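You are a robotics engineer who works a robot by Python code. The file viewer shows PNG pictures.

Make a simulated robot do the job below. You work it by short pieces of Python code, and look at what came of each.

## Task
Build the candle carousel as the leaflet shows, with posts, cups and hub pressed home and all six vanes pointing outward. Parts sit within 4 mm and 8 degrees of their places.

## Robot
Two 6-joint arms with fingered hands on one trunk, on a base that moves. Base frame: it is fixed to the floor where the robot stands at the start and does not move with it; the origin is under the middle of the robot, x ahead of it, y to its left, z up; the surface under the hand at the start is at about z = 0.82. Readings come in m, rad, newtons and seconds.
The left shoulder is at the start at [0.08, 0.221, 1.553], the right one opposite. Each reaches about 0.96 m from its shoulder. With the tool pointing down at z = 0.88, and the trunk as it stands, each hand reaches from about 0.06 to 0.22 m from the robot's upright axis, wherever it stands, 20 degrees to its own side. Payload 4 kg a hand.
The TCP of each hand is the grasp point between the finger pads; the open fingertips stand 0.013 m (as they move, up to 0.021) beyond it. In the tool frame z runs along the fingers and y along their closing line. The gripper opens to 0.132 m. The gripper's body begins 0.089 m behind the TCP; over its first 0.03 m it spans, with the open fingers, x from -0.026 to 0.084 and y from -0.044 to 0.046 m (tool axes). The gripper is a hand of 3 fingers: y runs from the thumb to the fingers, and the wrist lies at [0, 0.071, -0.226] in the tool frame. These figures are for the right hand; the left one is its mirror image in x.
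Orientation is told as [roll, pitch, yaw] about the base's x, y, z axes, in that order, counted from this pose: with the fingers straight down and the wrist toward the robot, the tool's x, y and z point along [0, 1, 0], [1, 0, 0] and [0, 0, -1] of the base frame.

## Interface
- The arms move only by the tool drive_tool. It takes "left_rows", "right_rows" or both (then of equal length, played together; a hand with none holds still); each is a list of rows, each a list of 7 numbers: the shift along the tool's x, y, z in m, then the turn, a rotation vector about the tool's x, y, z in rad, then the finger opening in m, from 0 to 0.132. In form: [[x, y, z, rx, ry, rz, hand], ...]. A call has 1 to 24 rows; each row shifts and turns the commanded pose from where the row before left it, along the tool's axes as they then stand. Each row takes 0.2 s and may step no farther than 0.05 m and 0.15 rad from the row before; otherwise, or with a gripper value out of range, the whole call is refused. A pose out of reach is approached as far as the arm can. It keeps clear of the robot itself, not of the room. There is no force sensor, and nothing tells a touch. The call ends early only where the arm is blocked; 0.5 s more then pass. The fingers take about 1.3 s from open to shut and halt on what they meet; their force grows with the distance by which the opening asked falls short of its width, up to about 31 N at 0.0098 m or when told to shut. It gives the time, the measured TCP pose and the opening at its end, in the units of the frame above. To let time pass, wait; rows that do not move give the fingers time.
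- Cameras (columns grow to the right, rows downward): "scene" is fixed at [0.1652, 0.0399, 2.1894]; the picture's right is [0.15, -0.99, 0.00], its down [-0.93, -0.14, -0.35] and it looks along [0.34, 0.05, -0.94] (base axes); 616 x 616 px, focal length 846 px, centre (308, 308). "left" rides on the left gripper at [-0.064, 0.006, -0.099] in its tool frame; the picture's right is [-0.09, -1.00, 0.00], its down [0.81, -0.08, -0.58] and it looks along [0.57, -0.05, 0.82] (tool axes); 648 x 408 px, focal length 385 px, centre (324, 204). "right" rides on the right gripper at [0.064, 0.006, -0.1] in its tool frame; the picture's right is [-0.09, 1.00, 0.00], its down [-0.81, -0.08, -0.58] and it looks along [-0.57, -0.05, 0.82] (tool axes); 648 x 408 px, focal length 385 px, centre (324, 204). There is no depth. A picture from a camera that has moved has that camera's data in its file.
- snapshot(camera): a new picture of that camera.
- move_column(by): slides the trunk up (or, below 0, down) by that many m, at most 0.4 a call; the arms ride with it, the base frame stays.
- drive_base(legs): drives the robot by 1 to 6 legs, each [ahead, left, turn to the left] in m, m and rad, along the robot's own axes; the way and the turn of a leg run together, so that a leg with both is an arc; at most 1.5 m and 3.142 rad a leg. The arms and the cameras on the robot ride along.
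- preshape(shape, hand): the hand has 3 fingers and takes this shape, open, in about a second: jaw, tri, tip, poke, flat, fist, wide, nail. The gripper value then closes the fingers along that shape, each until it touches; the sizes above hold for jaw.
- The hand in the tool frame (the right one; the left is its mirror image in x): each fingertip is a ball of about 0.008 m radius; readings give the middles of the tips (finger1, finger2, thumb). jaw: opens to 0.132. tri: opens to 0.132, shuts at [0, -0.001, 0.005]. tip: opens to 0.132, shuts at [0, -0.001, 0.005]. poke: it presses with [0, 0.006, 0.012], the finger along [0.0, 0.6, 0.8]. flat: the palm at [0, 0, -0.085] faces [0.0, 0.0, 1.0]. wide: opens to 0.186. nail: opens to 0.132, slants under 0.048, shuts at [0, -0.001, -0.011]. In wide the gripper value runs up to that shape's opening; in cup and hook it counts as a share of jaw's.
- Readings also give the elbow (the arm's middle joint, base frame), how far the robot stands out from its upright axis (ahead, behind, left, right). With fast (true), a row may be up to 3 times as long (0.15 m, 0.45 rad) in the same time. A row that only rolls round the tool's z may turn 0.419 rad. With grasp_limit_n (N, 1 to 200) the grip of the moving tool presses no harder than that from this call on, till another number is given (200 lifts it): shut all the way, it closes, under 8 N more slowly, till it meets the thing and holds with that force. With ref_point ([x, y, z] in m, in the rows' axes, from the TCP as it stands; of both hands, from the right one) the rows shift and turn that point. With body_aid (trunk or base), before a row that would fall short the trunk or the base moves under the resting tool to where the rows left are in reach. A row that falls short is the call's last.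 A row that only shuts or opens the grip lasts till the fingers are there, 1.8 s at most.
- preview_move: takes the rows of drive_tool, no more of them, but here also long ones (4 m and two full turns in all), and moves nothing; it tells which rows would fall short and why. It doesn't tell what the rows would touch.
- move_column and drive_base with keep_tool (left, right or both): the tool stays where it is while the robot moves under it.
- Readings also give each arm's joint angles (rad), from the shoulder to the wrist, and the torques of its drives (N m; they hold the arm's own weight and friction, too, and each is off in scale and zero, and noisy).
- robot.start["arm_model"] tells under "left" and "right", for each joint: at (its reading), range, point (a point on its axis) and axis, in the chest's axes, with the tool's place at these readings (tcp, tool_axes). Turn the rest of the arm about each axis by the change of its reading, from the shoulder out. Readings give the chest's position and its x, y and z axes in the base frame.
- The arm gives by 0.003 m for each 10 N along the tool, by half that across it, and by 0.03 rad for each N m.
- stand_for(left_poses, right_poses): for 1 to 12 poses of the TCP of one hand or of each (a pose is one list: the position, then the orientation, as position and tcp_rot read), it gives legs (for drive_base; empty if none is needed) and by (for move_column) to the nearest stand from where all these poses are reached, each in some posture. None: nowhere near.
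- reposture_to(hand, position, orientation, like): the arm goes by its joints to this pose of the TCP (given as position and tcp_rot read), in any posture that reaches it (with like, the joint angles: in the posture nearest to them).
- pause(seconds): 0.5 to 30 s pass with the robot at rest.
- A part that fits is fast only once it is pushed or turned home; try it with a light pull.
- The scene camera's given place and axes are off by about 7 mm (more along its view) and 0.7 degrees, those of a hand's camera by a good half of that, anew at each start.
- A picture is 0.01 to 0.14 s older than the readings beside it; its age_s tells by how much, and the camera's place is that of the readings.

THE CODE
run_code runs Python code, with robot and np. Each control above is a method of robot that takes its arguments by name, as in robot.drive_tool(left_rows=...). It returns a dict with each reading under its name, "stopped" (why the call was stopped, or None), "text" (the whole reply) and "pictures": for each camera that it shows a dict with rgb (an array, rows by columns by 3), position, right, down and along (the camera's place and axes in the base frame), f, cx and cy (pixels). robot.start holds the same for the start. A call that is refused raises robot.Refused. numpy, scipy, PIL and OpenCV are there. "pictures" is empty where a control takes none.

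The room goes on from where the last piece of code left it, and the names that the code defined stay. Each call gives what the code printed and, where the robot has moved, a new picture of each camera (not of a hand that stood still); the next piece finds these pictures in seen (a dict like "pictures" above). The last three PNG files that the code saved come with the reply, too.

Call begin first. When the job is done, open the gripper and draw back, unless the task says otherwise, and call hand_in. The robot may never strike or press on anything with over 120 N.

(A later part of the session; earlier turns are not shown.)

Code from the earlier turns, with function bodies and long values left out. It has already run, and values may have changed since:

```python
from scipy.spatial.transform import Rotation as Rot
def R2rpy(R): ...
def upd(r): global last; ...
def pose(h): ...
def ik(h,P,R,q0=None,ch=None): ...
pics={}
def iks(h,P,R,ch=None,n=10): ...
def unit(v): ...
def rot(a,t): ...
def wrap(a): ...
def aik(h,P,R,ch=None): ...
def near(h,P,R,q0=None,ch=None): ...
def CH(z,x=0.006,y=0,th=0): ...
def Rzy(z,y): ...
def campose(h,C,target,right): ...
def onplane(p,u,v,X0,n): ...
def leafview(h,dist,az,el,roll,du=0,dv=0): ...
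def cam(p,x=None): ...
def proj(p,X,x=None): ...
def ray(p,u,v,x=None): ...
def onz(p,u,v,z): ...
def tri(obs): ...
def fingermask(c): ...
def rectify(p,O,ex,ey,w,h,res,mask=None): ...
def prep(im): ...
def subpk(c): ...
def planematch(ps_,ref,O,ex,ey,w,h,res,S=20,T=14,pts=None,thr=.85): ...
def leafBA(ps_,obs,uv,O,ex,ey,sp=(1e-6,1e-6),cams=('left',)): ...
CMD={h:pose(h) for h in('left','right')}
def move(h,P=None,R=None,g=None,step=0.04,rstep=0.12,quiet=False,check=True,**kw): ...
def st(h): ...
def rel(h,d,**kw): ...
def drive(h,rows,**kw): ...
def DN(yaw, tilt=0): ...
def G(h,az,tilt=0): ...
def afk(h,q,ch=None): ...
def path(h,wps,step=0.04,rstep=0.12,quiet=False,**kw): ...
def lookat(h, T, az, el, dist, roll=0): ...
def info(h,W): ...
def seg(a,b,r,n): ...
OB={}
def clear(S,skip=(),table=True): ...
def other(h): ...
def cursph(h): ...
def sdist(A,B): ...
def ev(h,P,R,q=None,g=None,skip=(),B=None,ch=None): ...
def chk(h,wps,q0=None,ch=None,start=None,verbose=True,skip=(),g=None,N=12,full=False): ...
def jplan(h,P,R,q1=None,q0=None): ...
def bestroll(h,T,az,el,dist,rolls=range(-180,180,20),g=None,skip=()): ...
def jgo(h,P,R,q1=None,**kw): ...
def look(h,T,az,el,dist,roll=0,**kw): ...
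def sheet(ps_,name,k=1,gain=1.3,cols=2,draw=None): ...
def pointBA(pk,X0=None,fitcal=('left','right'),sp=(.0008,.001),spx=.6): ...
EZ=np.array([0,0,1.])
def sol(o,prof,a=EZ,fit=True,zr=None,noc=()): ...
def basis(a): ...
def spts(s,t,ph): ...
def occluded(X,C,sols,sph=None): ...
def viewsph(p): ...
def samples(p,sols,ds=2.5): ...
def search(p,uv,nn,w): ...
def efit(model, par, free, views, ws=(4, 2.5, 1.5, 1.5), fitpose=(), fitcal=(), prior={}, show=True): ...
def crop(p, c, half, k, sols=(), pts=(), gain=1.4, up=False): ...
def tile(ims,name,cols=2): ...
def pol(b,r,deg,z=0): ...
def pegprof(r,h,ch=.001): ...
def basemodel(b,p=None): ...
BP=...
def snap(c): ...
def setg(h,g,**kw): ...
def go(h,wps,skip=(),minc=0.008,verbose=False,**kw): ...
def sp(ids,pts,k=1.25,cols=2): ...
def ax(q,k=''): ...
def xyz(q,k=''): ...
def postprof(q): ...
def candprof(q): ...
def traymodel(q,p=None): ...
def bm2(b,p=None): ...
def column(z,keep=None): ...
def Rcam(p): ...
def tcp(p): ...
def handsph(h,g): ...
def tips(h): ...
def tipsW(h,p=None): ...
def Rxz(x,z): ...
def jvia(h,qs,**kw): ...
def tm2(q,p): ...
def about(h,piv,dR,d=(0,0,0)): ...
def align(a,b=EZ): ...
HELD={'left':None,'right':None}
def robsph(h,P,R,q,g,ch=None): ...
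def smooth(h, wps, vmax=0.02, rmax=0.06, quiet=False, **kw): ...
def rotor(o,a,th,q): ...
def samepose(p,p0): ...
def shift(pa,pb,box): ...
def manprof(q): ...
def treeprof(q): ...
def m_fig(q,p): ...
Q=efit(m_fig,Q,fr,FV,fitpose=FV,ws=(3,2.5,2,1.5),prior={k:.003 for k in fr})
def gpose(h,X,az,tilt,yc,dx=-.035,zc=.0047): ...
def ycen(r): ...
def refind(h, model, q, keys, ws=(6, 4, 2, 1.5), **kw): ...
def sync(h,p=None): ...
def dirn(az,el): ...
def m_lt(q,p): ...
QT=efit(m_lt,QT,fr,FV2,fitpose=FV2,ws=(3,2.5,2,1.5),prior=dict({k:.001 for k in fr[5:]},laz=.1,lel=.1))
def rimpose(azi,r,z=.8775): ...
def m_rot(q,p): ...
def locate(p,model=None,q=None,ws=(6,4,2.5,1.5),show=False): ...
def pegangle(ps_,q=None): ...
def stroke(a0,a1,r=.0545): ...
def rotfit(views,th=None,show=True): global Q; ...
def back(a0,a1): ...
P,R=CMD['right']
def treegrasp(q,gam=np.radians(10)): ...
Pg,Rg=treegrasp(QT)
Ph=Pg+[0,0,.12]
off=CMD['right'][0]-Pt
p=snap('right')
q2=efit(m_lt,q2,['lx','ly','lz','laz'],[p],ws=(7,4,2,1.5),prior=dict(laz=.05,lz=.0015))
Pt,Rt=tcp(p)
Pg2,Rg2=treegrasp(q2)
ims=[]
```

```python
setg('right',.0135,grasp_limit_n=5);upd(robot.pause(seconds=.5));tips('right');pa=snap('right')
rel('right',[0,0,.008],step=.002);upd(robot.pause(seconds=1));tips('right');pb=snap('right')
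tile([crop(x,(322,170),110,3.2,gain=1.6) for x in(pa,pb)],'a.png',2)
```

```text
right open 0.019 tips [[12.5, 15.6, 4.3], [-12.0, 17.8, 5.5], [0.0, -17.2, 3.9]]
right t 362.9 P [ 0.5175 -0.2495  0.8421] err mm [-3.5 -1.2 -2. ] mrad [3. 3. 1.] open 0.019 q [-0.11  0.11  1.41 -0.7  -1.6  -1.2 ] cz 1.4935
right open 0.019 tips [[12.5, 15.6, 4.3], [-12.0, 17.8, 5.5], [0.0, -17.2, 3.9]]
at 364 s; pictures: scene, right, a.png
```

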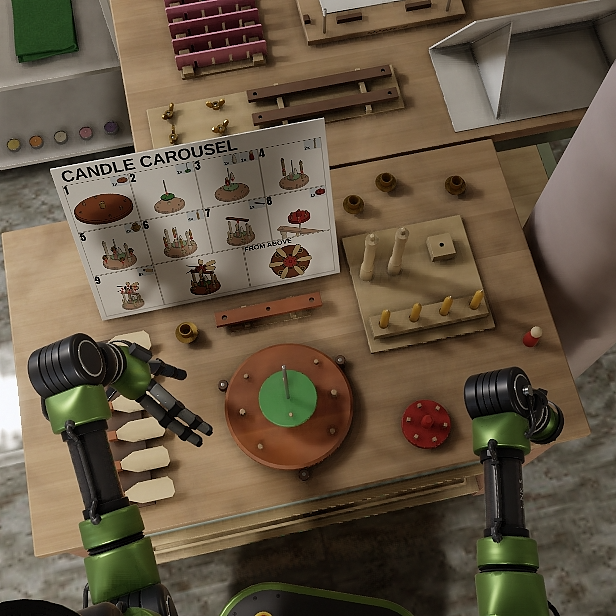

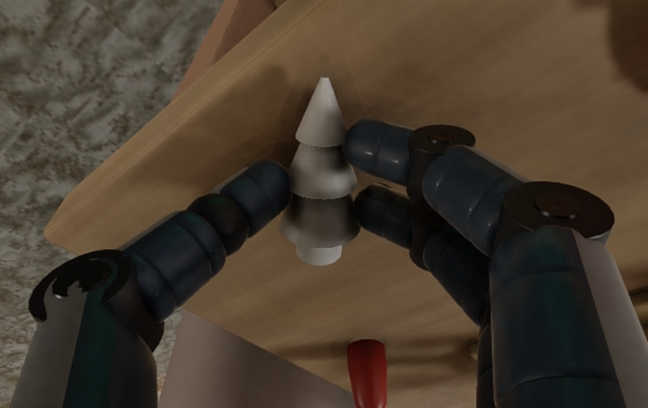

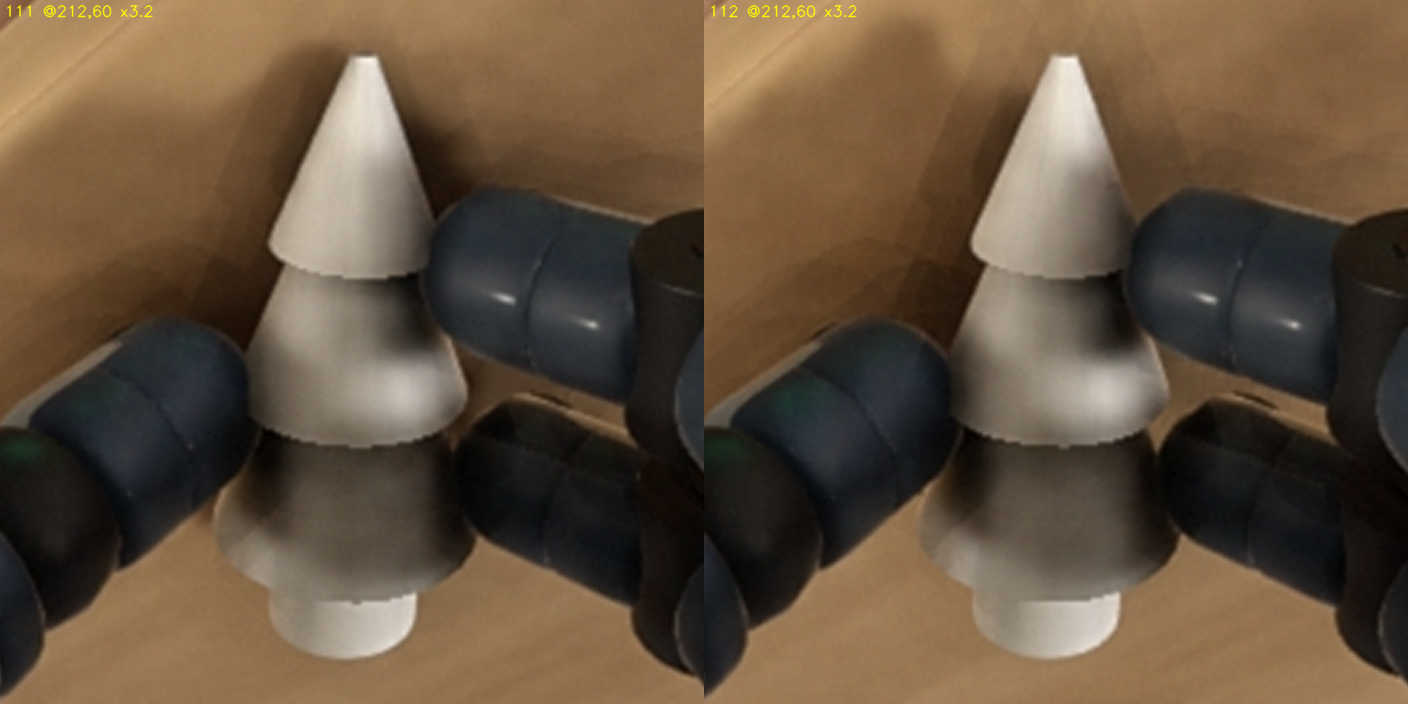

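```python
qh=efit(m_lt,dict(q2,lz=q2['lz']+.007),['lx','ly','lz','laz','lel'],[pb],ws=(8,5,3,2,1.5),prior=dict(laz=.1,lel=.1,lz=.003));Pt,Rt=tcp(pb)
IH={'right':(Rt.T@(xyz(qh,'l')-Pt),Rt.T@dirn(qh['laz'],qh['lel']))};print(IH)
def holdpose(h,o,a,Rnear):
    oh,ah=IH[h];R=align(Rnear@ah,unit(a))@Rnear;return np.array(o)-R@oh,R
def heldsph(h,L_,r):
    oh,ah=IH[h];HELD[h]=seg(oh+ah*min(r,L_/2),oh+ah*max(L_-r,L_/2),r,max(3,int(L_/r)))
heldsph('right',.062,.012);del OB['tree']
def dpeg(azi,q=None):
    q=q or Q;a=ax(q,'r');e1,e2=basis(a);d=np.cos(q['rth'])*e1+np.sin(q['rth'])*e2
    d=d*np.sign(d@dirn(np.radians(azi),0));return xyz(q,'r')+q['dP']*d,a
pg,ar=dpeg(202);print(pg,ar)
smooth('right',[(CMD['right'][0]+[.02,.02,.11],CMD['right'][1])],vmax=.015)
Pm,Rm=holdpose('right',[.56,-.10,.97],EZ,G('right',30,90));print(Pm,ev('right',Pm,Rm))
W=jplan('right',Pm,Rm,aik('right',Pm,Rm)[0][0]);print(chk('right',W,verbose=False,full=True,N=2));print(np.array([w[0] for w in W[::3]]))
for azp in(25,35,45):
    P,R=holdpose('right',pg,ar,G('right',azp,90));print(azp,ev('right',P,R,near('right',Pm,Rm)[0],skip=('rotor',)))
```

```text
n [188] med [0.13]
lx=545.73(0.13) ly=-257.20(0.07) lz=841.28(0.12) laz=2815.50(1.40) lel=-227.09(3.71)
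{'right': (array([-0.0289, -0.0032,  0.0049]), array([0.9892, 0.1285, 0.0702]))}
[0.4675 0.1149 0.8825] [0.0396 0.0277 0.9988]
right t 366.7 P [ 0.5384 -0.2275  0.9534] err mm [-2.6  0.8 -0.7] mrad [5. 3. 1.] open 0.0189 q [-0.15  0.16  1.66 -0.74 -1.86 -1.37] cz 1.4935
[ 0.5537 -0.103   0.9987] (array([ 0.1772, -0.0965,  1.4039,  1.5886, -1.3955, -0.4047]), 0.6116354557590304, (0.097, 'hub'))
(0.1620655460038214, (0.011, 'hub'), np.float64(0.04478682179952376))
[[ 0.5392 -0.216   0.9409]
 [ 0.532  -0.1761  0.9108]
 [ 0.5245 -0.1355  0.8956]
 [ 0.5195 -0.0988  0.8949]
 [ 0.5187 -0.0705  0.9065]
 [ 0.5226 -0.0542  0.9266]
 [ 0.5307 -0.052   0.9509]
 [ 0.541  -0.0648  0.9747]
 [ 0.551  -0.0914  0.9938]]
25 (array([-0.6817, -0.1179,  1.1735,  2.2822, -0.6174, -0.9686]), 0.5801797847046335, (0.012, 'spindle'))
35 (array([-0.5336, -0.0933,  1.1476,  1.9662, -0.8613, -0.7484]), 0.896150742682617, (0.012, 'spindle'))
45 (array([-0.4093, -0.0339,  1.0824,  1.7764, -1.1143, -0.6605]), 0.8928271341906266, (0.012, 'spindle'))
at 367 s; pictures: scene, right
```

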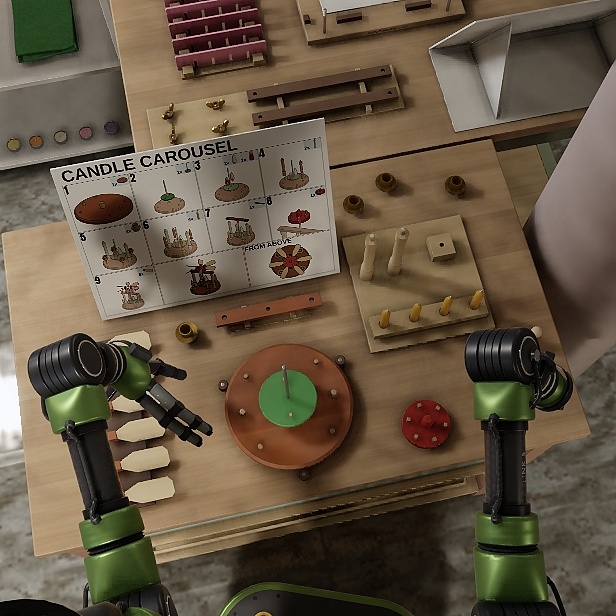

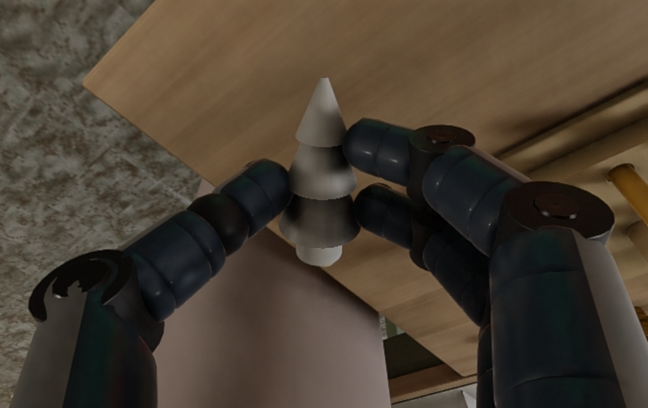

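```python
def lplan(h,P,R,q1=None,mix=1.):
    W=jplan(h,P,R,q1);P0=CMD[h][0];N=len(W)
    return [(w[0]+mix*((P0+(np.array(P)-P0)*(i+1)/N)-w[0]),w[1]) for i,w in enumerate(W)]
best=None
for mix in(1,.8,.6,.4):
    W=lplan('right',Pm,Rm,aik('right',Pm,Rm)[0][0],mix);r=chk('right',W,verbose=False,full=True,N=2);print(mix,r)
    if best is None and r[0]>.04 and r[1][0]>.035: best=W
if best:
    path('right',best,step=.03,rstep=.07);tips('right')
    P,R=holdpose('right',pg+ar*.022,ar,G('right',38,90))
    Pa=P-.05*unit(R[:,2]*[1,1,0])+[0,0,.02]
    print(chk('right',[(Pa,R),(P,R)],full=True))
```

```text
1 (0.10321462931983816, (0.087, 'hub'), np.float64(0.051166753948536536))
0.8 (0.1397355185039595, (0.073, 'hub'), np.float64(0.0498955629192106))
0.6 (0.15585596038250737, (0.058, 'hub'), np.float64(0.048611407808119234))
0.4 (0.15792124843792443, (0.042, 'hub'), np.float64(0.0473141940897055))
right t 378.5 P [ 0.5511 -0.1042  0.997 ] err mm [-2.6 -1.2 -1.7] mrad [5. 3. 4.] open 0.0188 q [ 0.19 -0.12  1.42  1.59 -1.41 -0.4 ] cz 1.4935
right open 0.0188 tips [[12.5, 15.6, 4.3], [-12.0, 17.8, 5.5], [0.0, -17.2, 3.9]]
wp [0.4246 0.0814 0.9535] q [-0.46 -0.27  1.45  1.79 -0.94 -0.55] margin 0.88 min 0.64 jump 0.07 clear (0.05, 'rotor')
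wp [0.4637 0.1125 0.9335] q [-0.49 -0.11  1.24  1.85 -0.92 -0.62] margin 1.02 min 0.64 jump 0.07 clear (0.011, 'spindle')
(0.6372472258422786, (0.011, 'spindle'), np.float64(0.06614715586533754))
at 378 s; pictures: scene, right
```

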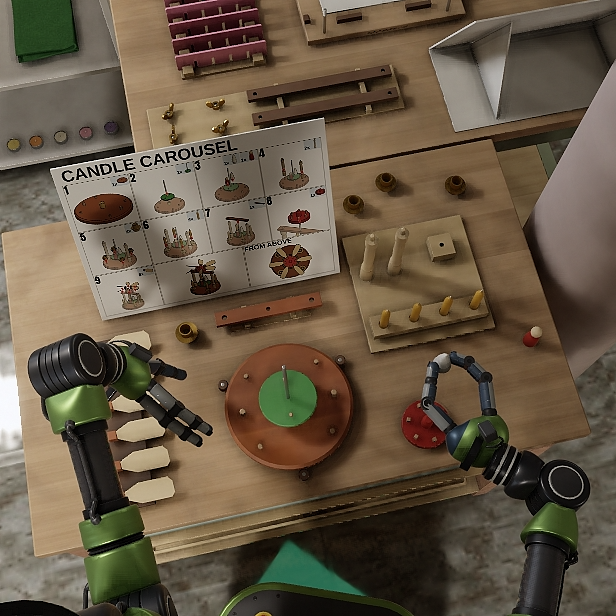

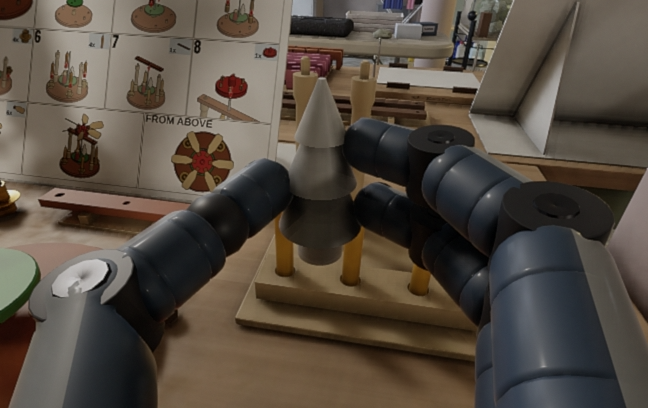

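```python
smooth('right',[(Pa,R),(P,R)],vmax=.02)
Pl,Rl=lookat('left',pg+[0,0,.005],-72,14,.22,145);print(ev('left',Pl,Rl))
try: go('left',[(Pl,Rl)],minc=.02)
except Exception as e: print(e)
def expect(h,p=None):
    P,R=tcp(p) if p is not None else pose(h);oh,ah=IH[h];return P+R@oh,R@ah
def setpose(q,k,o,a): q[k+'x'],q[k+'y'],q[k+'z']=o;q[k+'a'],q[k+'b']=a[0]/a[2],a[1]/a[2]
def measure(h,static,prof,extra=(),views=None,ws=(5,3,2,1.5),prior={},zr=None,show=True,init=None):
    global Q
    vs=views or [snap(h),snap(other(h))]
    for p in vs: efit(static,Q,[],[p],fitpose=[p],ws=(6,4,2.5),show=False)
    q=dict(Q);setpose(q,'h',*(init or expect(h,vs[0])))
    mod=lambda q,p:static(q,p)+[sol(xyz(q,'h'),prof(q),ax(q,'h'),zr=zr)]
    pr=dict(hx=.003,hy=.003,hz=.003,ha=.04,hb=.04,rx=.001,ry=.001,rz=.001,ra=.03,rb=.03,rth=.05);pr.update(prior)
    q=efit(mod,q,['hx','hy','hz','ha','hb']+list(extra),vs,fitpose=vs,ws=ws,prior=pr,show=show)
    Q=q;o,a=xyz(q,'h'),ax(q,'h');Pt,Rt=tcp(vs[0]);IH[h]=(Rt.T@(o-Pt),Rt.T@a)
    return o,a,vs,mod
RK=['rx','ry','rz','ra','rb','rth']
o,a,vs,mod=measure('right',m_rot,treeprof,RK);pg,ar=dpeg(202)
def rep(o,a,t,at=EZ): 
    d=o-t;print('height %.1f'%(d@at*1e3),'lateral',np.round((d-at*(d@at))*1e3,2),'tilt mrad',np.round((a-at)[:2]*1e3))
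rep(o,a,pg,ar);print(IH)
def show(vs,mod,c,half=(110,110),k=3.6,name='a.png'): tile([crop(p,c,half,k,mod(Q,p) if mod else (),up=cam(p)[1][2,1]>0) for p in vs],name,2)
show(vs,mod,o)
```

```text
right t 384.3 P [0.4605 0.1123 0.9327] err mm [-3.2 -0.2 -0.8] mrad [ 1. -1.  3.] open 0.016 q [-0.51 -0.13  1.26  1.85 -0.91 -0.63] cz 1.4946
(array([ 0.3847, -0.0851,  1.6879,  0.5374, -1.3314, -2.7643]), 0.23764490051669807, (0.014, 'base'))
plan refused: margin 0.24 clear (0.014, 'base') jump 0.03
n [374, 603] med [0.25, 0.29]
hx=465.68(0.12) hy=115.84(0.15) hz=904.42(0.11) ha=37.28(2.38) hb=45.47(2.49) rx=496.01(0.10) ry=124.75(0.14) rz=880.95(0.11) ra=42.11(1.05) rb=24.32(1.40) rth=3466.39(3.95)
height 22.0 lateral [-2.62  0.21  0.11] tilt mrad [-5. 21.]
{'right': (array([-0.029 , -0.003 ,  0.0046]), array([0.99  , 0.1133, 0.0841]))}
at 384 s; pictures: scene, right, a.png
```

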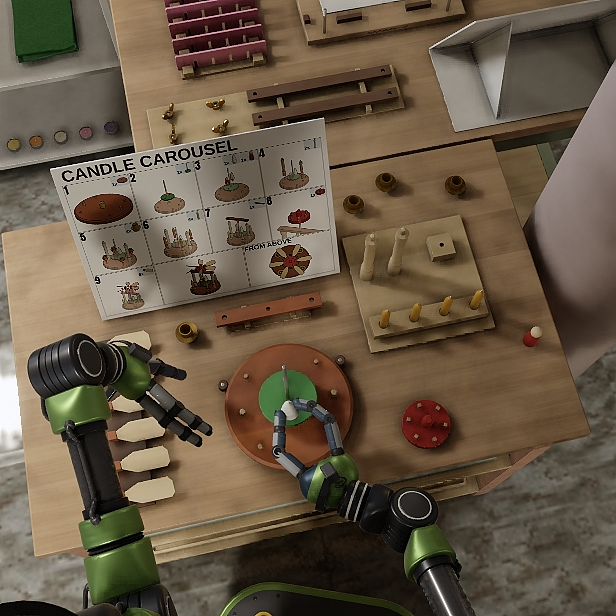

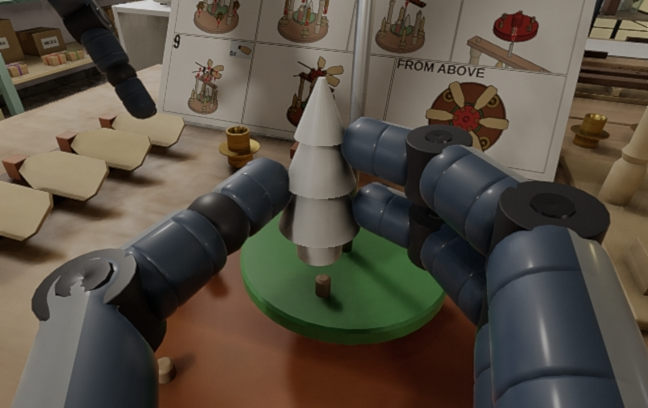

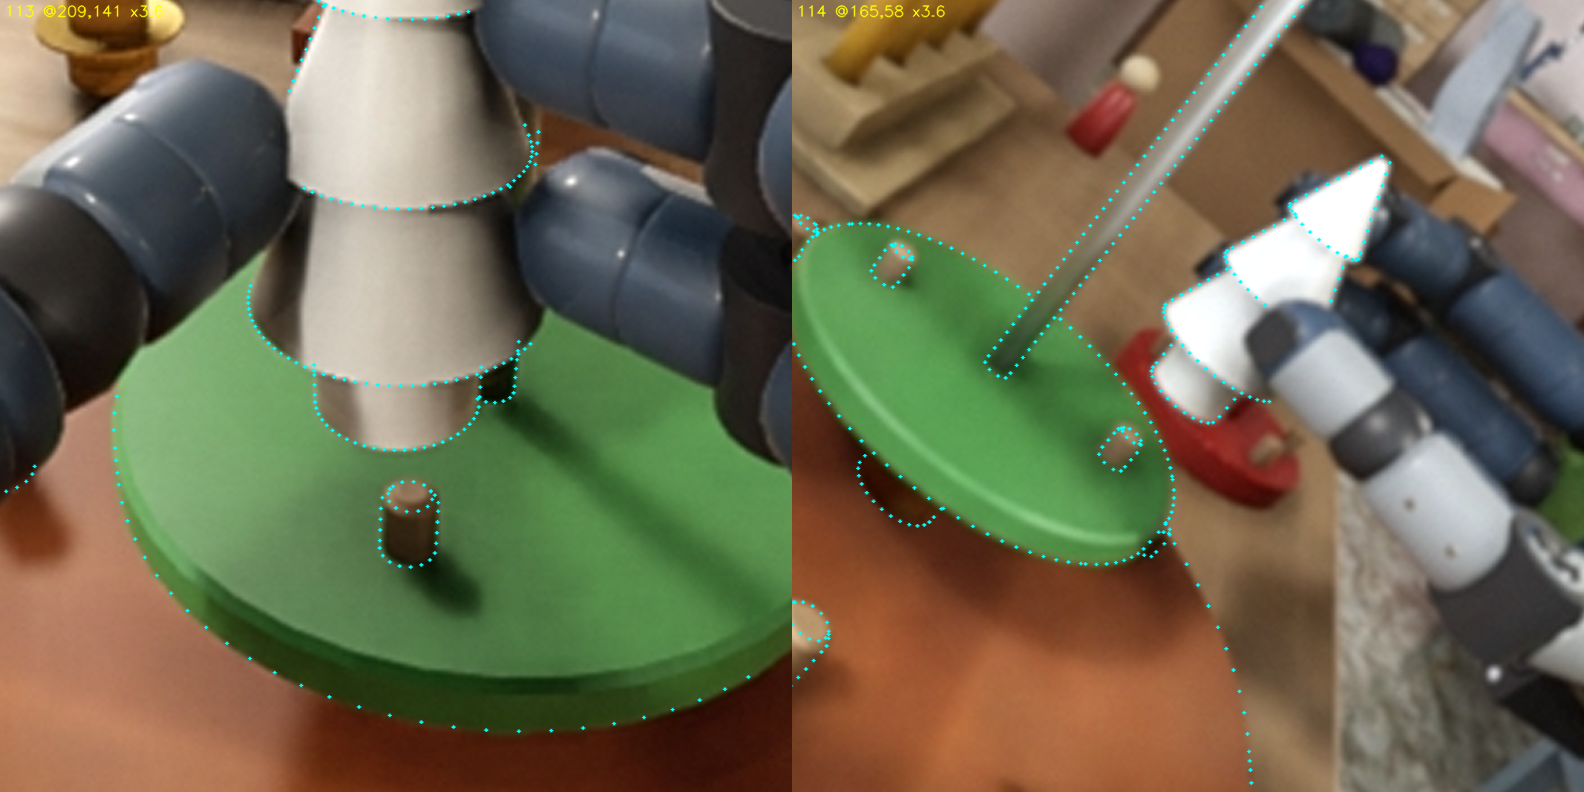

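```python
def correct(h,o,a,t,at,hgt,gain=1.,tiltgain=1.):
    tg=t+at*hgt;dR=align(a,at);dR=Rot.from_rotvec(Rot.from_matrix(dR).as_rotvec()*tiltgain).as_matrix()
    d=tg-o;d=d*gain
    P,R=about(h,o-(tcp_last(h)-CMD[h][0]),dR,d);smooth(h,[(P,R)],vmax=.006,rmax=.03,quiet=True)
def tcp_last(h): return tcp(pics[h])[0]
def servo(h,static,prof,target,hgt,extra=(),tol=.0004,n=4,first=None,**kw):
    m=first
    for i in range(n+1):
        if m is None: m=measure(h,static,prof,extra,show=False,**kw)
        o,a,vs,mod=m;t,at=target();rep(o,a,t,at);d=o-t;hh=d@at
        if i==n or(np.linalg.norm(d-at*hh)<tol and abs(hh-hgt)<.001 and np.linalg.norm(a-at)<.02): break
        correct(h,o,a,t,at,hgt,tiltgain=1. if np.linalg.norm(a-at)>.012 else 0.);m=None
    return m
m=servo('right',m_rot,treeprof,lambda:dpeg(202),.0105,RK,first=(o,a,vs,mod))
show(m[2],m[3],m[0])
```

```text
height 22.0 lateral [-2.62  0.21  0.11] tilt mrad [-5. 21.]
height 11.1 lateral [ 0.43  0.27 -0.02] tilt mrad [6. 1.]
height 10.2 lateral [-0.37 -0.33  0.02] tilt mrad [5. 7.]
height 10.1 lateral [-0.43 -0.54  0.03] tilt mrad [5. 6.]
height 11.1 lateral [ 0.55  0.49 -0.03] tilt mrad [5. 6.]
at 388 s; pictures: scene, right, a.png
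```

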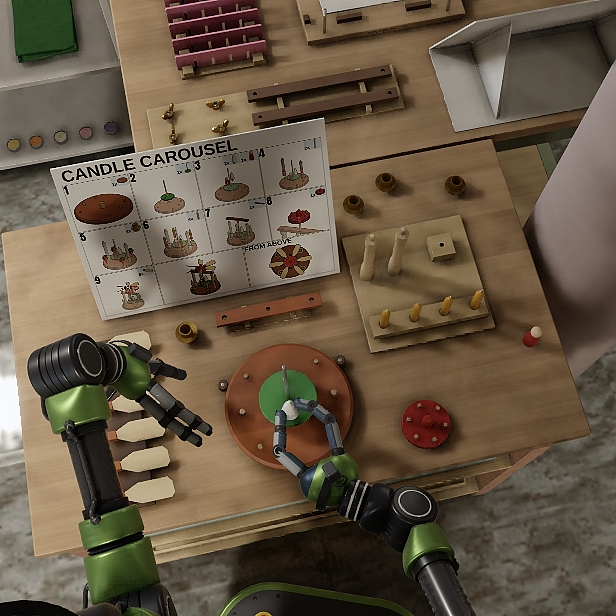

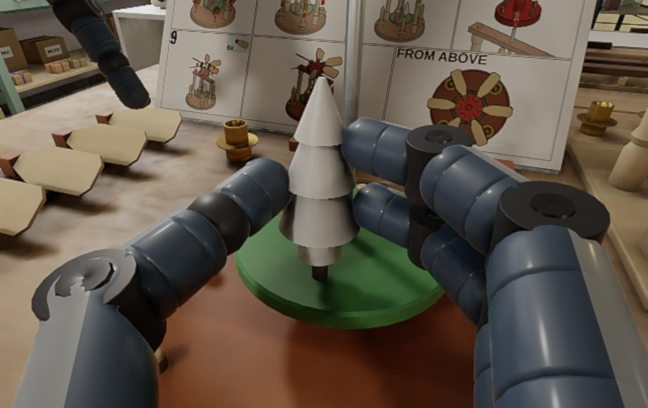

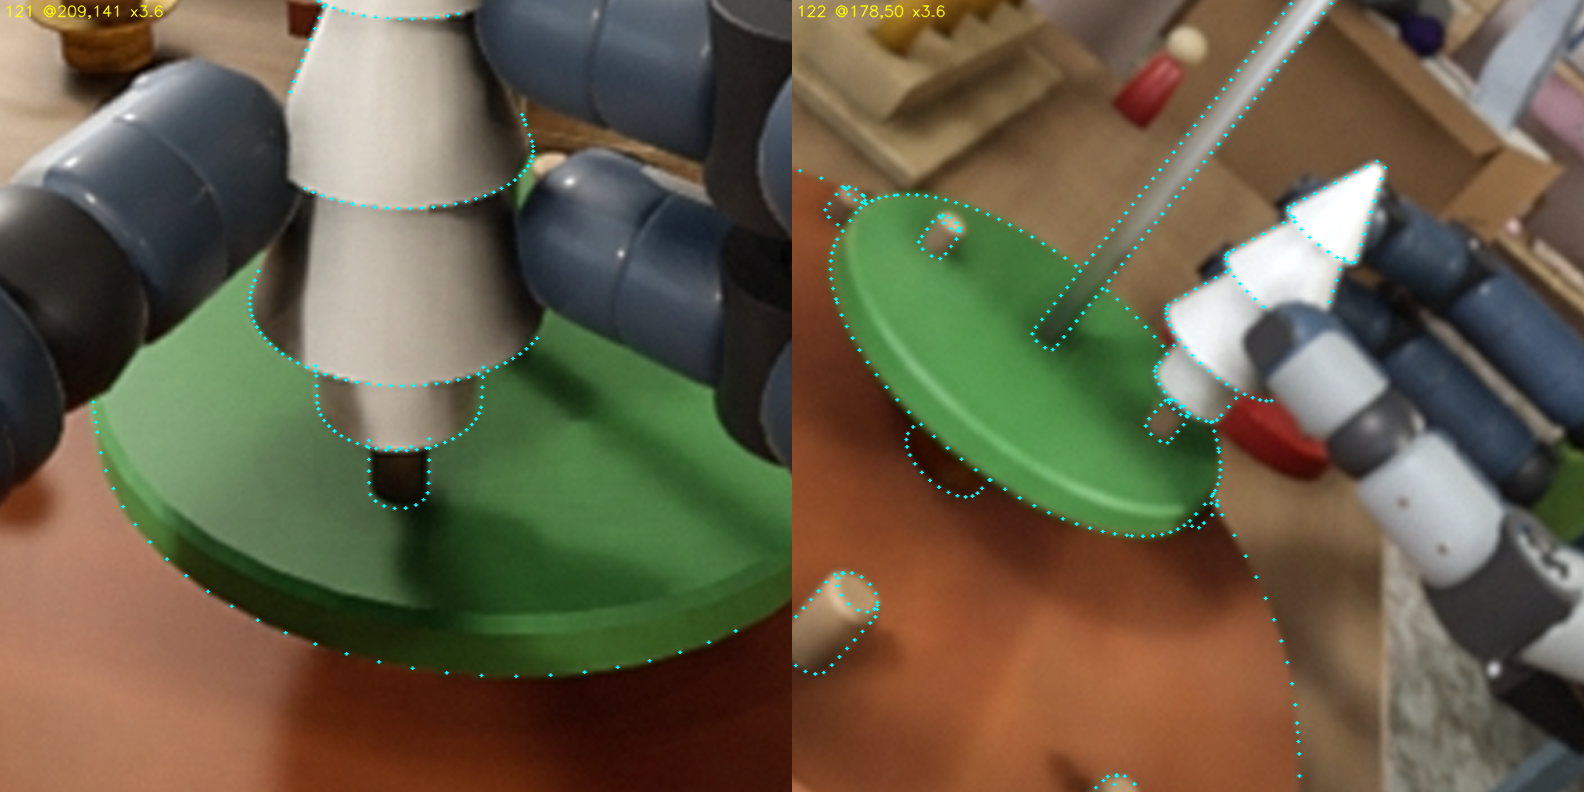

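```python
o,a=m[:2];t,at=dpeg(202);correct('right',o,a,t,at,.004,tiltgain=0)
m=measure('right',m_rot,treeprof,RK);o,a=m[:2];t,at=dpeg(202);rep(o,a,t,at);print(IH)
if (o-t)@at<.0055:
    rel('right',-at*((o-t)@at+.0003),step=.002)
    m=measure('right',m_rot,treeprof,RK);o,a=m[:2];t,at=dpeg(202);rep(o,a,t,at);print(IH)
show(m[2],m[3],m[0])
```

```text
n [308, 589] med [0.27, 0.32]
hx=467.34(0.14) hy=115.12(0.28) hz=886.64(0.15) ha=46.13(2.59) hb=26.54(2.54) rx=495.80(0.13) ry=124.77(0.26) rz=880.68(0.17) ra=30.68(1.19) rb=23.27(1.75) rth=3473.67(5.25)
height 4.9 lateral [-0.03  0.1  -0.  ] tilt mrad [15.  3.]
{'right': (array([-0.0292, -0.003 ,  0.0047]), array([0.9896, 0.1141, 0.0879]))}
right t 389.5 P [0.4625 0.111  0.9095] err mm [-2.9 -0.2 -0.2] mrad [ 3. -2.  5.] open 0.016 q [-0.5  -0.08  1.12  1.94 -0.96 -0.74] cz 1.4946
n [296, 544] med [0.25, 0.4]
hx=466.85(0.16) hy=115.20(0.42) hz=881.50(0.20) ha=50.43(2.46) hb=31.77(2.53) rx=494.58(0.18) ry=124.19(0.41) rz=880.67(0.24) ra=18.13(1.52) rb=26.72(2.27) rth=3403.91(17.18)
height 0.1 lateral [ 1.49 -1.15  0.  ] tilt mrad [32.  5.]
{'right': (array([-0.029 , -0.0029,  0.0045]), array([0.989 , 0.1117, 0.0971]))}
at 390 s; pictures: scene, right, a.png
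```

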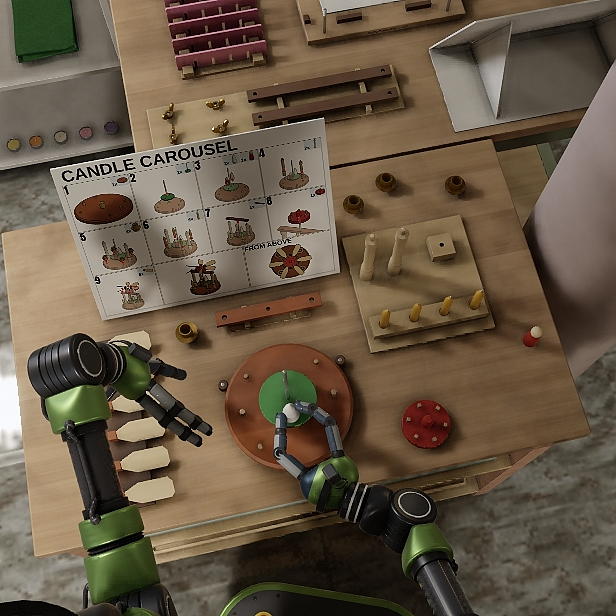

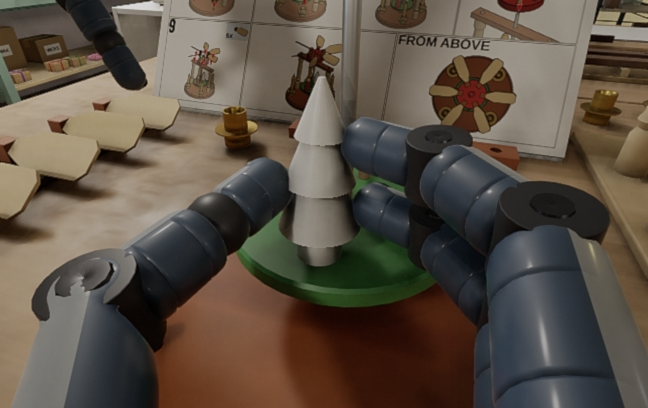

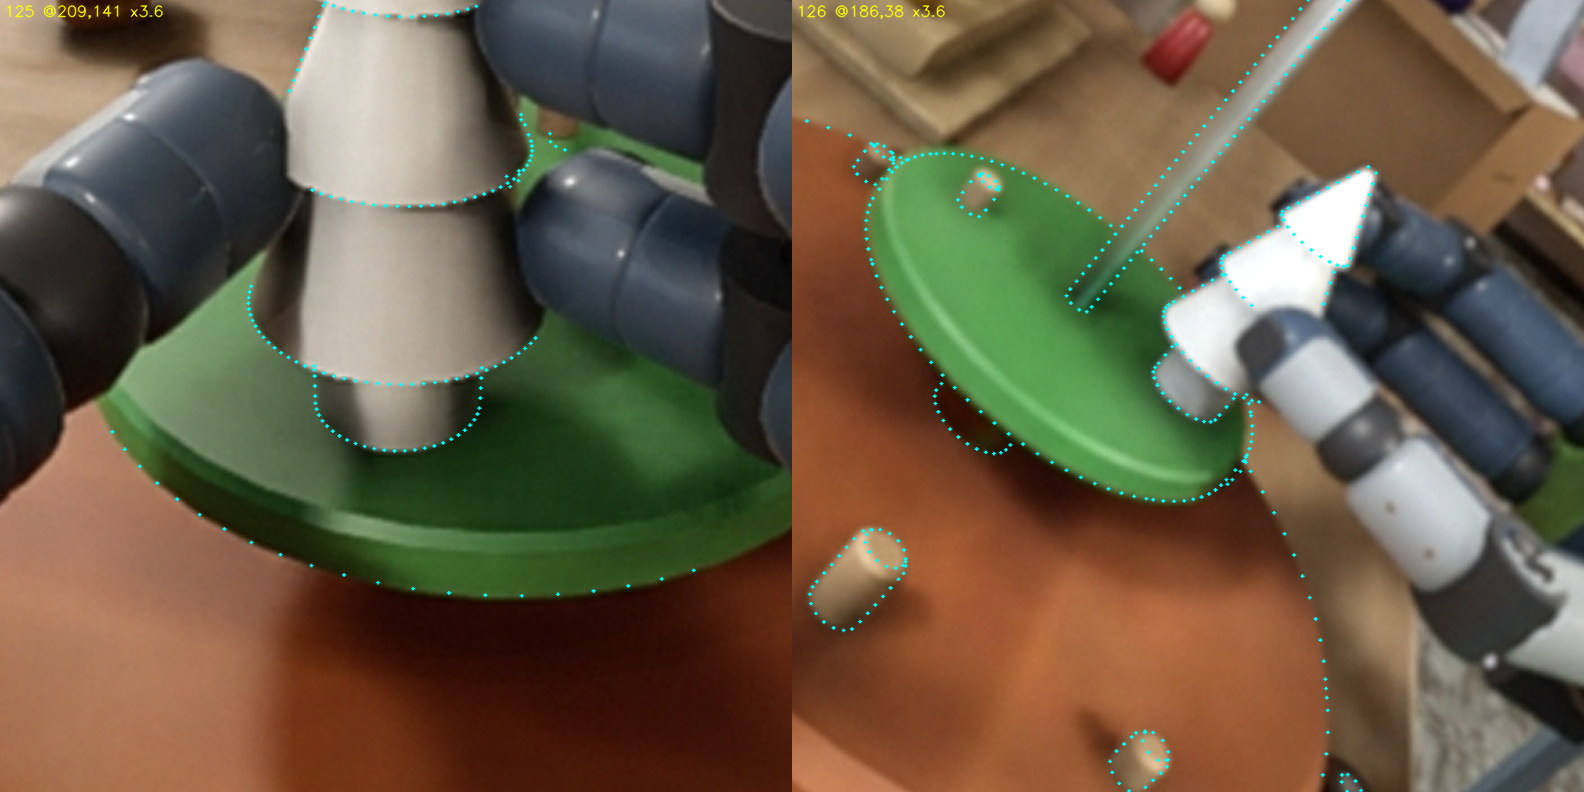

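```python
setg('right',.026);setg('right',.05,grasp_limit_n=10);HELD['right']=None
P,R=CMD['right'];smooth('right',[(P-.055*unit(R[:,2]*[1,1,0])+[0,0,.015],R)],vmax=.01)
o,a,vs,mod=measure('right',m_rot,treeprof,RK,init=(o,a),ws=(7,5,3,2,1.5));rep(o,a,*dpeg(202))
show(vs,mod,o+[0,0,.02])
```

```text
right t 393.4 P [0.4195 0.0777 0.9249] err mm [-2.8  0.6  0.2] mrad [ 2. -1.  5.] open 0.0494 q [-0.46 -0.24  1.32  1.88 -0.98 -0.68] cz 1.4946
n [419, 505] med [0.24, 0.39]
hx=465.80(0.14) hy=114.12(0.14) hz=879.63(0.09) ha=-42.03(3.27) hb=-20.15(3.35) rx=493.85(0.11) ry=123.42(0.12) rz=881.64(0.12) ra=-9.08(1.38) rb=1.49(1.72) rth=3466.00(5.61)
height -1.8 lateral [0.62 0.35 0.01] tilt mrad [-33. -22.]
at 393 s; pictures: scene, right, a.png
```

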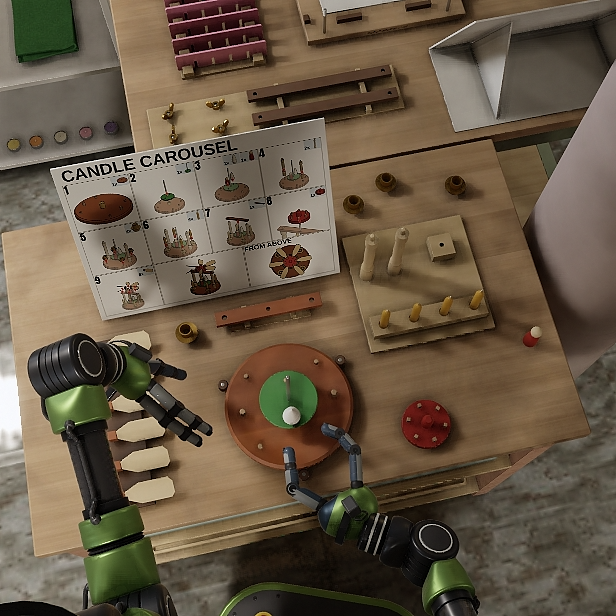

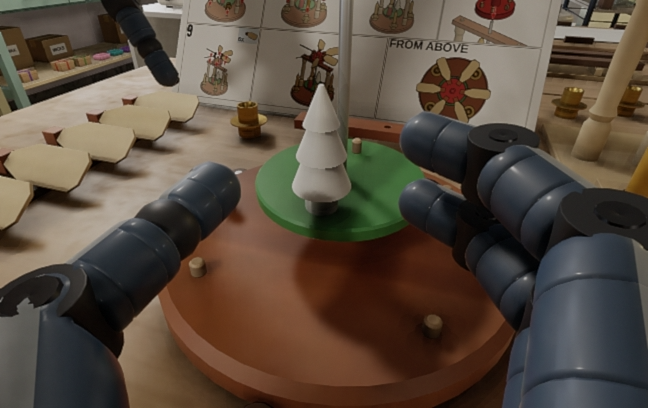

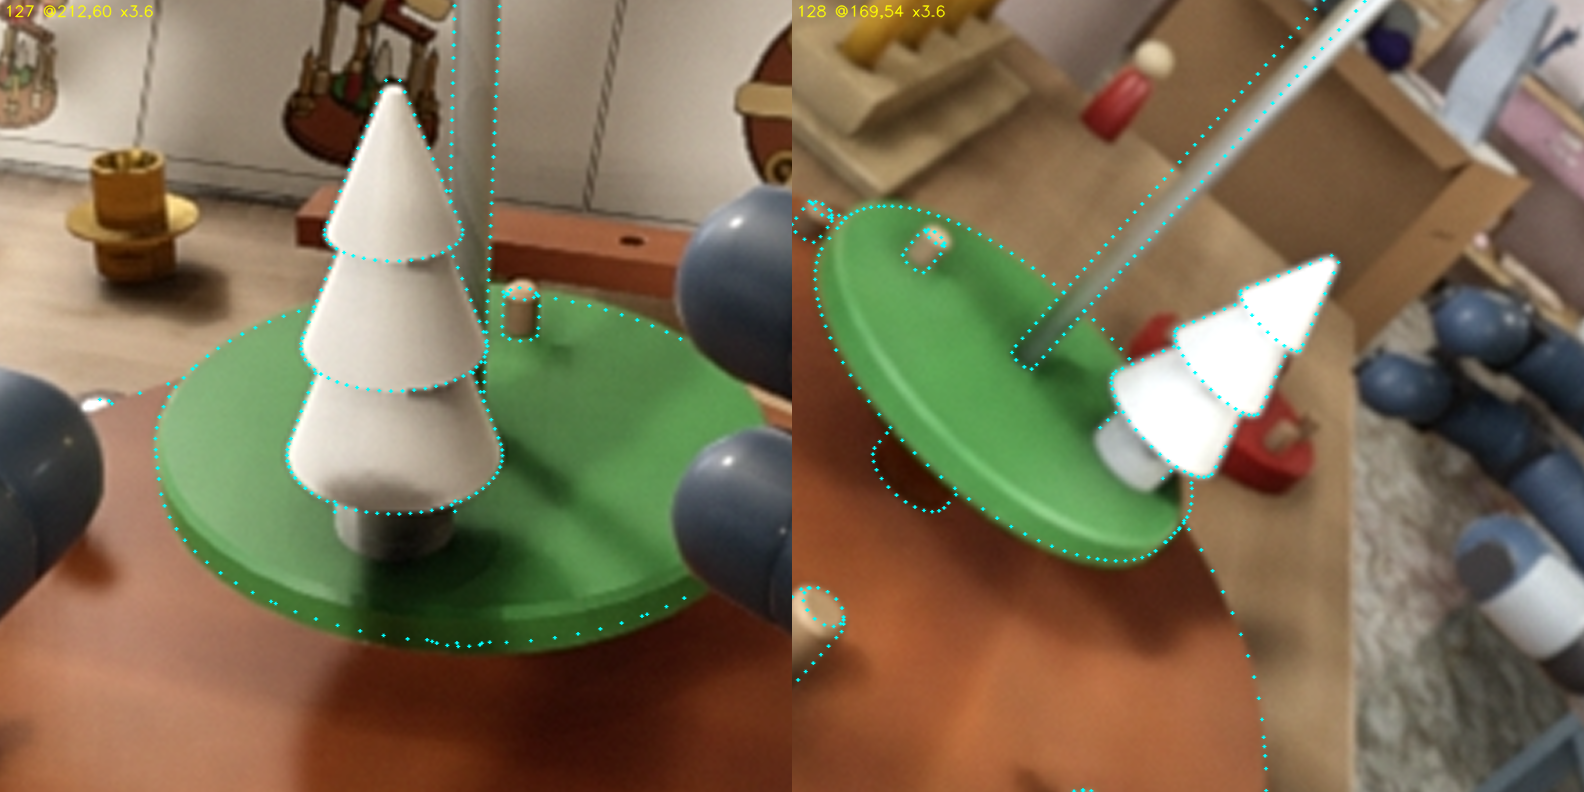

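```python
Q.update(ra=-.042,rb=-.02,rx=.4937,ry=.1232,rz=.881)
def m_rot2(q,p):
    t,a=dpeg(202,q);return m_rot(q,p)+[sol(t,treeprof(q),a)]
Q=efit(m_rot2,Q,RK,vs,fitpose=vs,ws=(4,3,2,1.5),prior=dict(rth=.1,ra=.05,rb=.05,rx=.002,ry=.002,rz=.001))
t,a=dpeg(202);OB['tree']=(t[0]-.001,t[1],.016,.88,.944);OB['spindle']=(BP['x']-.004,BP['y']-.002,.008,.82,1.035)
XM=np.array([Q['mx'],Q['my'],Q['tz']+.022])
for cz in(1.38,1.42,1.46):
  for az in(0,20):
    print(cz,az,[(np.round(q,2),round(m,2)) for dz in(0,.1) for q,m in aik('right',*gpose('right',XM+[0,0,dz],az,-4,.0024),CH(cz))[:1]],[(np.round(q,2),round(m,2)) for dz in(0,.08) for q,m in aik('right',*gpose('right',dpeg(22)[0]+[0,0,.022+dz],az,-4,.0024),CH(cz))[:1]])
```

```text
n [461, 602] med [0.24, 0.28]
rx=494.33(0.08) ry=123.66(0.10) rz=881.02(0.08) ra=-40.92(0.91) rb=-19.88(1.27) rth=3465.38(1.74)
1.38 0 [(array([ 0.17,  0.73,  0.78,  0.65, -1.69,  1.45]), 0.32), (array([ 0.17,  0.73,  1.08,  0.69, -1.92,  1.64]), 0.09)] [(array([-0.57,  0.48,  1.4 ,  0.58, -1.54,  2.25]), 0.46), (array([-0.57,  0.55,  1.53,  0.59, -1.71,  2.36]), 0.3)]
1.38 20 [(array([ 0.15,  0.84,  0.59,  0.56, -1.8 ,  1.12]), 0.21), (array([ 0.15,  0.79,  0.96,  0.63, -2.08,  1.32]), -0.07)] [(array([-0.56,  0.54,  1.3 ,  0.67, -1.71,  1.95]), 0.3), (array([-0.56,  0.6 ,  1.44,  0.7 , -1.86,  2.08]), 0.14)]
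1.42 0 [(array([ 0.17,  0.79,  0.55,  0.64, -1.55,  1.34]), 0.46), (array([ 0.17,  0.72,  0.99,  0.67, -1.84,  1.57]), 0.17)] [(array([-0.57,  0.46,  1.31,  0.58, -1.45,  2.19]), 0.55), (array([-0.57,  0.51,  1.48,  0.58, -1.63,  2.31]), 0.38)]
1.42 20 [(array([ 0.15,  0.79,  0.85,  0.6 , -1.98,  1.25]), 0.02)] [(array([-0.56,  0.53,  1.21,  0.66, -1.63,  1.89]), 0.38), (array([-0.56,  0.57,  1.38,  0.68, -1.79,  2.02]), 0.22)]
1.46 0 [(array([ 0.17,  0.72,  0.86,  0.65, -1.74,  1.49]), 0.27)] [(array([-0.57,  0.46,  1.2 ,  0.6 , -1.36,  2.13]), 0.65), (array([-0.57,  0.48,  1.4 ,  0.58, -1.54,  2.25]), 0.46)]
1.46 20 [(array([ 0.15,  0.81,  0.7 ,  0.57, -1.87,  1.17]), 0.14)] [(array([-0.56,  0.53,  1.09,  0.66, -1.53,  1.82]), 0.47), (array([-0.56,  0.54,  1.3 ,  0.67, -1.71,  1.95]), 0.3)]
at 393 s; pictures: none, as the robot has not moved
```

```python
go('right',[(np.array([.44,-.02,.98]),G('right',35,75)),(np.array([.52,-.15,1.0]),G('right',10,50))],minc=.02,step=.03,rstep=.08)
column(1.40,'both')
P,R=gpose('right',XM,-10,-4,.0024)
go('right',[(P+[0,0,.11],R)],minc=.035,step=.025,rstep=.07,verbose=True)
def m_man(q,p): return [sol([q['mx'],q['my'],q['tz']],manprof(q))]
def approach(h,model,keys,posefn,hs=(.05,.02),prior={},show_=True):
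    # come down in stages, re-measuring the part in the hand's own picture; returns the commanded grip pose
    q=dict(Q);off=np.zeros(3)
    for dz in hs:
        P,R=posefn(q);smooth(h,[(P+off+[0,0,dz],R)],vmax=.012,quiet=True)
        p=snap(h);q=efit(model,q,keys,[p],ws=(7,4,2.5,1.5),prior=prior,show=show_);off=CMD[h][0]-tcp(p)[0];print('off',off*1e3)
    P,R=posefn(q);return P+off,R,q,p
Pg,Rg,q2,p=approach('right',m_man,['mx','my','tz'],lambda q:gpose('right',[q['mx'],q['my'],q['tz']+.022],-10,-4,.0024),hs=(.06,.02),prior=dict(tz=.001))
tile([crop(p,(324,204),(324,204),2,m_man(q2,0),pts=tipsW('right',p))],'a.png',1)
```

```text
right t 396.3 P [ 0.5168 -0.1513  0.9988] err mm [-3.2 -1.3 -1.2] mrad [3. 4. 5.] open 0.0494 q [ 0.11 -0.27  2.02  0.96 -1.28  0.88] cz 1.4946
left t 398.2 P [0.4488 0.2662 0.9502] err mm [-3.9  0.7  1.6] mrad [-1. -1.  1.] open 0.1318 q [ 0.47  0.06  1.96  0.43 -1.78 -2.57] cz 1.4036
right t 398.2 P [ 0.5174 -0.1508  0.9987] err mm [-2.6 -0.8 -1.3] mrad [ 0. -1.  7.] open 0.0494 q [ 0.11 -0.22  2.24  0.91 -1.45  1.11] cz 1.4036
wp [ 0.6757 -0.2621  0.9551] q [ 0.18  0.7   1.1   0.69 -1.8   1.76] margin 0.2 min 0.19 jump 0.18 clear (0.048, 'pillar')
right t 402.6 P [ 0.673  -0.2623  0.9539] err mm [-2.7 -0.2 -1.2] mrad [2. 1. 3.] open 0.0494 q [ 0.18  0.68  1.15  0.69 -1.82  1.77] cz 1.4018
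n [118] med [0.21]
mx=672.92(0.16) my=-266.08(0.06) tz=819.35(0.38)
off [2.034  1.865  0.3003]
n [159] med [0.25]
mx=673.92(0.13) my=-265.73(0.04) tz=818.81(0.22)
off [1.3489 0.6557 1.5431]
at 407 s; pictures: scene, right, a.png
```

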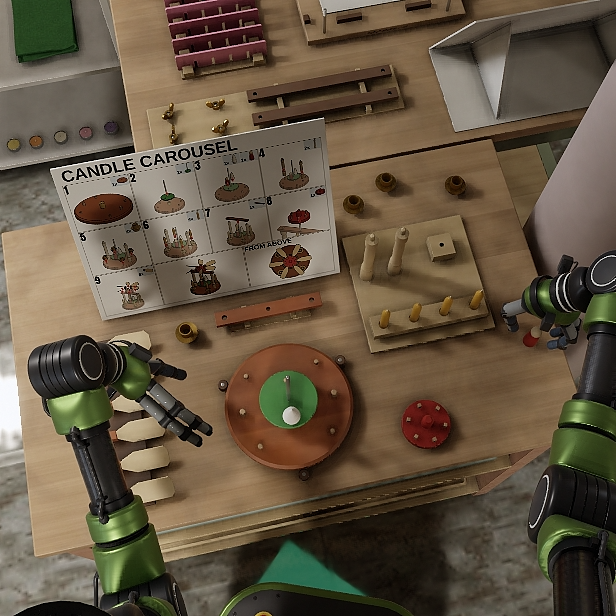

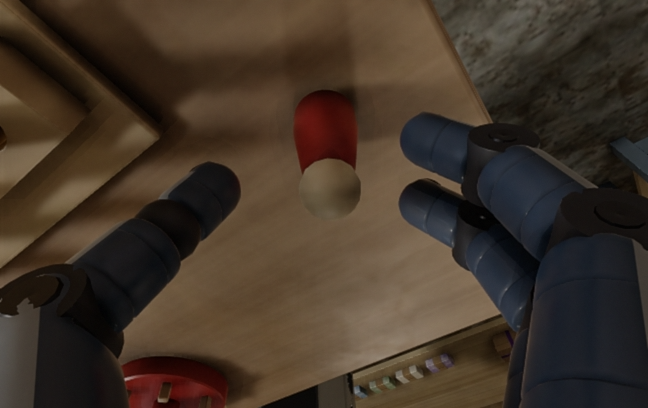

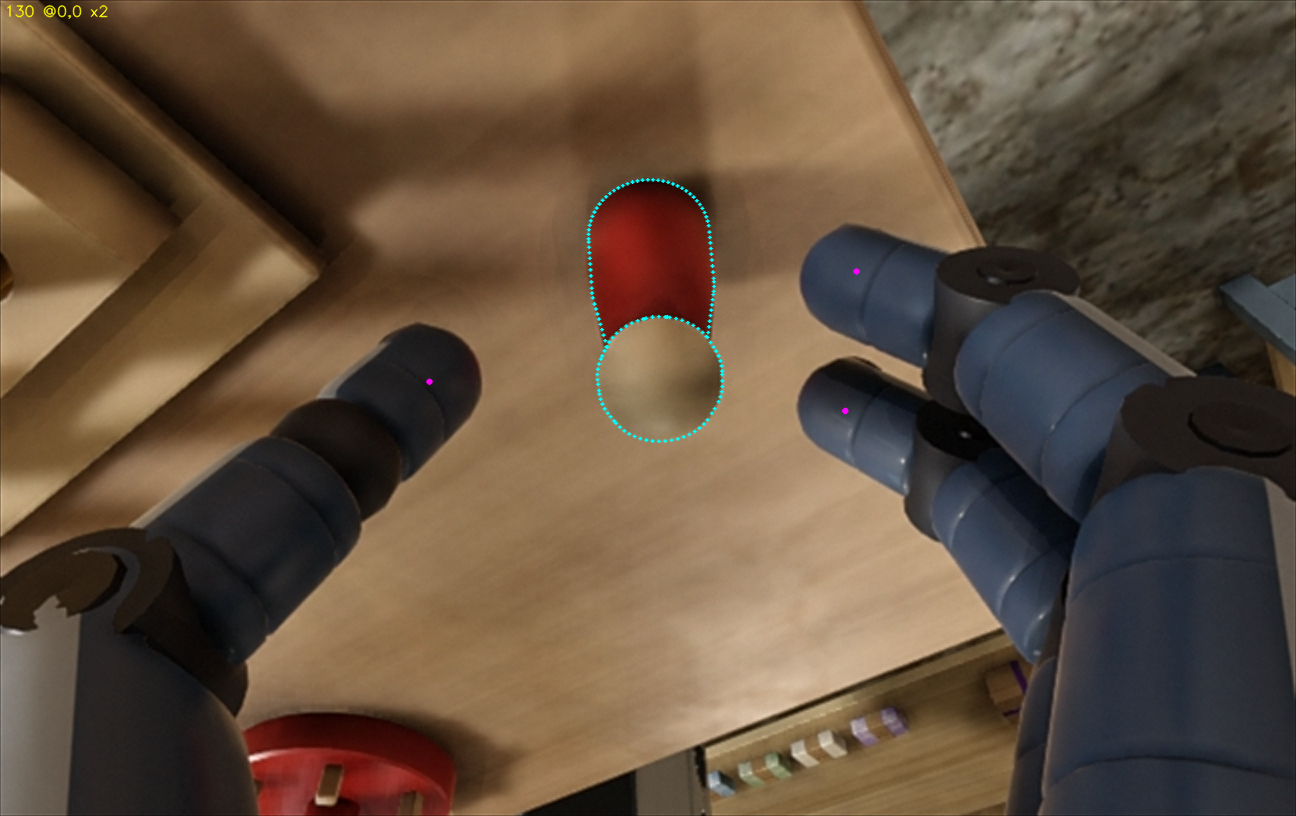

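```python
def pinch(h,gs,lim=5,c=(322,170),half=110):
    ims=[]
    for g in gs:
        setg(h,g,grasp_limit_n=lim);upd(robot.pause(seconds=.5));tips(h)
    return snap(h)
smooth('right',[(Pg,Rg)],vmax=.006)
setg('right',.03);p0=snap('right')
pa=pinch('right',(.022,.018,.0145,.011,.0075))
rel('right',[0,0,.008],step=.002);upd(robot.pause(seconds=1));tips('right');pb=snap('right')
tile([crop(x,(322,190),100,3,gain=1.8) for x in(p0,pa,pb)],'a.png',3)
```

```text
right t 408.1 P [ 0.6745 -0.2625  0.8451] err mm [-1.5  0.1 -1.9] mrad [2. 1. 3.] open 0.0494 q [ 0.18  0.69  0.81  0.66 -1.57  1.56] cz 1.4017
right open 0.0217 tips [[11.7, 18.6, 5.3], [-12.1, 18.7, 4.9], [0.3, -19.9, 4.3]]
right open 0.018 tips [[11.8, 16.9, 6.5], [-12.5, 17.2, 5.2], [0.5, -17.9, 4.3]]
right open 0.0143 tips [[12.2, 15.9, 6.0], [-11.8, 15.8, 5.1], [-0.4, -16.5, 5.1]]
right open 0.0128 tips [[12.3, 14.5, 5.8], [-12.6, 14.2, 6.1], [0.5, -15.1, 4.2]]
right open 0.0128 tips [[12.3, 14.5, 5.8], [-12.6, 14.2, 6.1], [0.5, -15.1, 4.2]]
right t 417.0 P [ 0.6744 -0.2634  0.8549] err mm [-1.6 -0.8 -0.1] mrad [2. 1. 3.] open 0.0134 q [ 0.18  0.68  0.85  0.66 -1.6   1.58] cz 1.4017
right open 0.0147 tips [[12.3, 14.5, 5.8], [-12.3, 14.9, 4.6], [0.5, -15.1, 4.2]]
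at 418 s; pictures: scene, right, a.png
```

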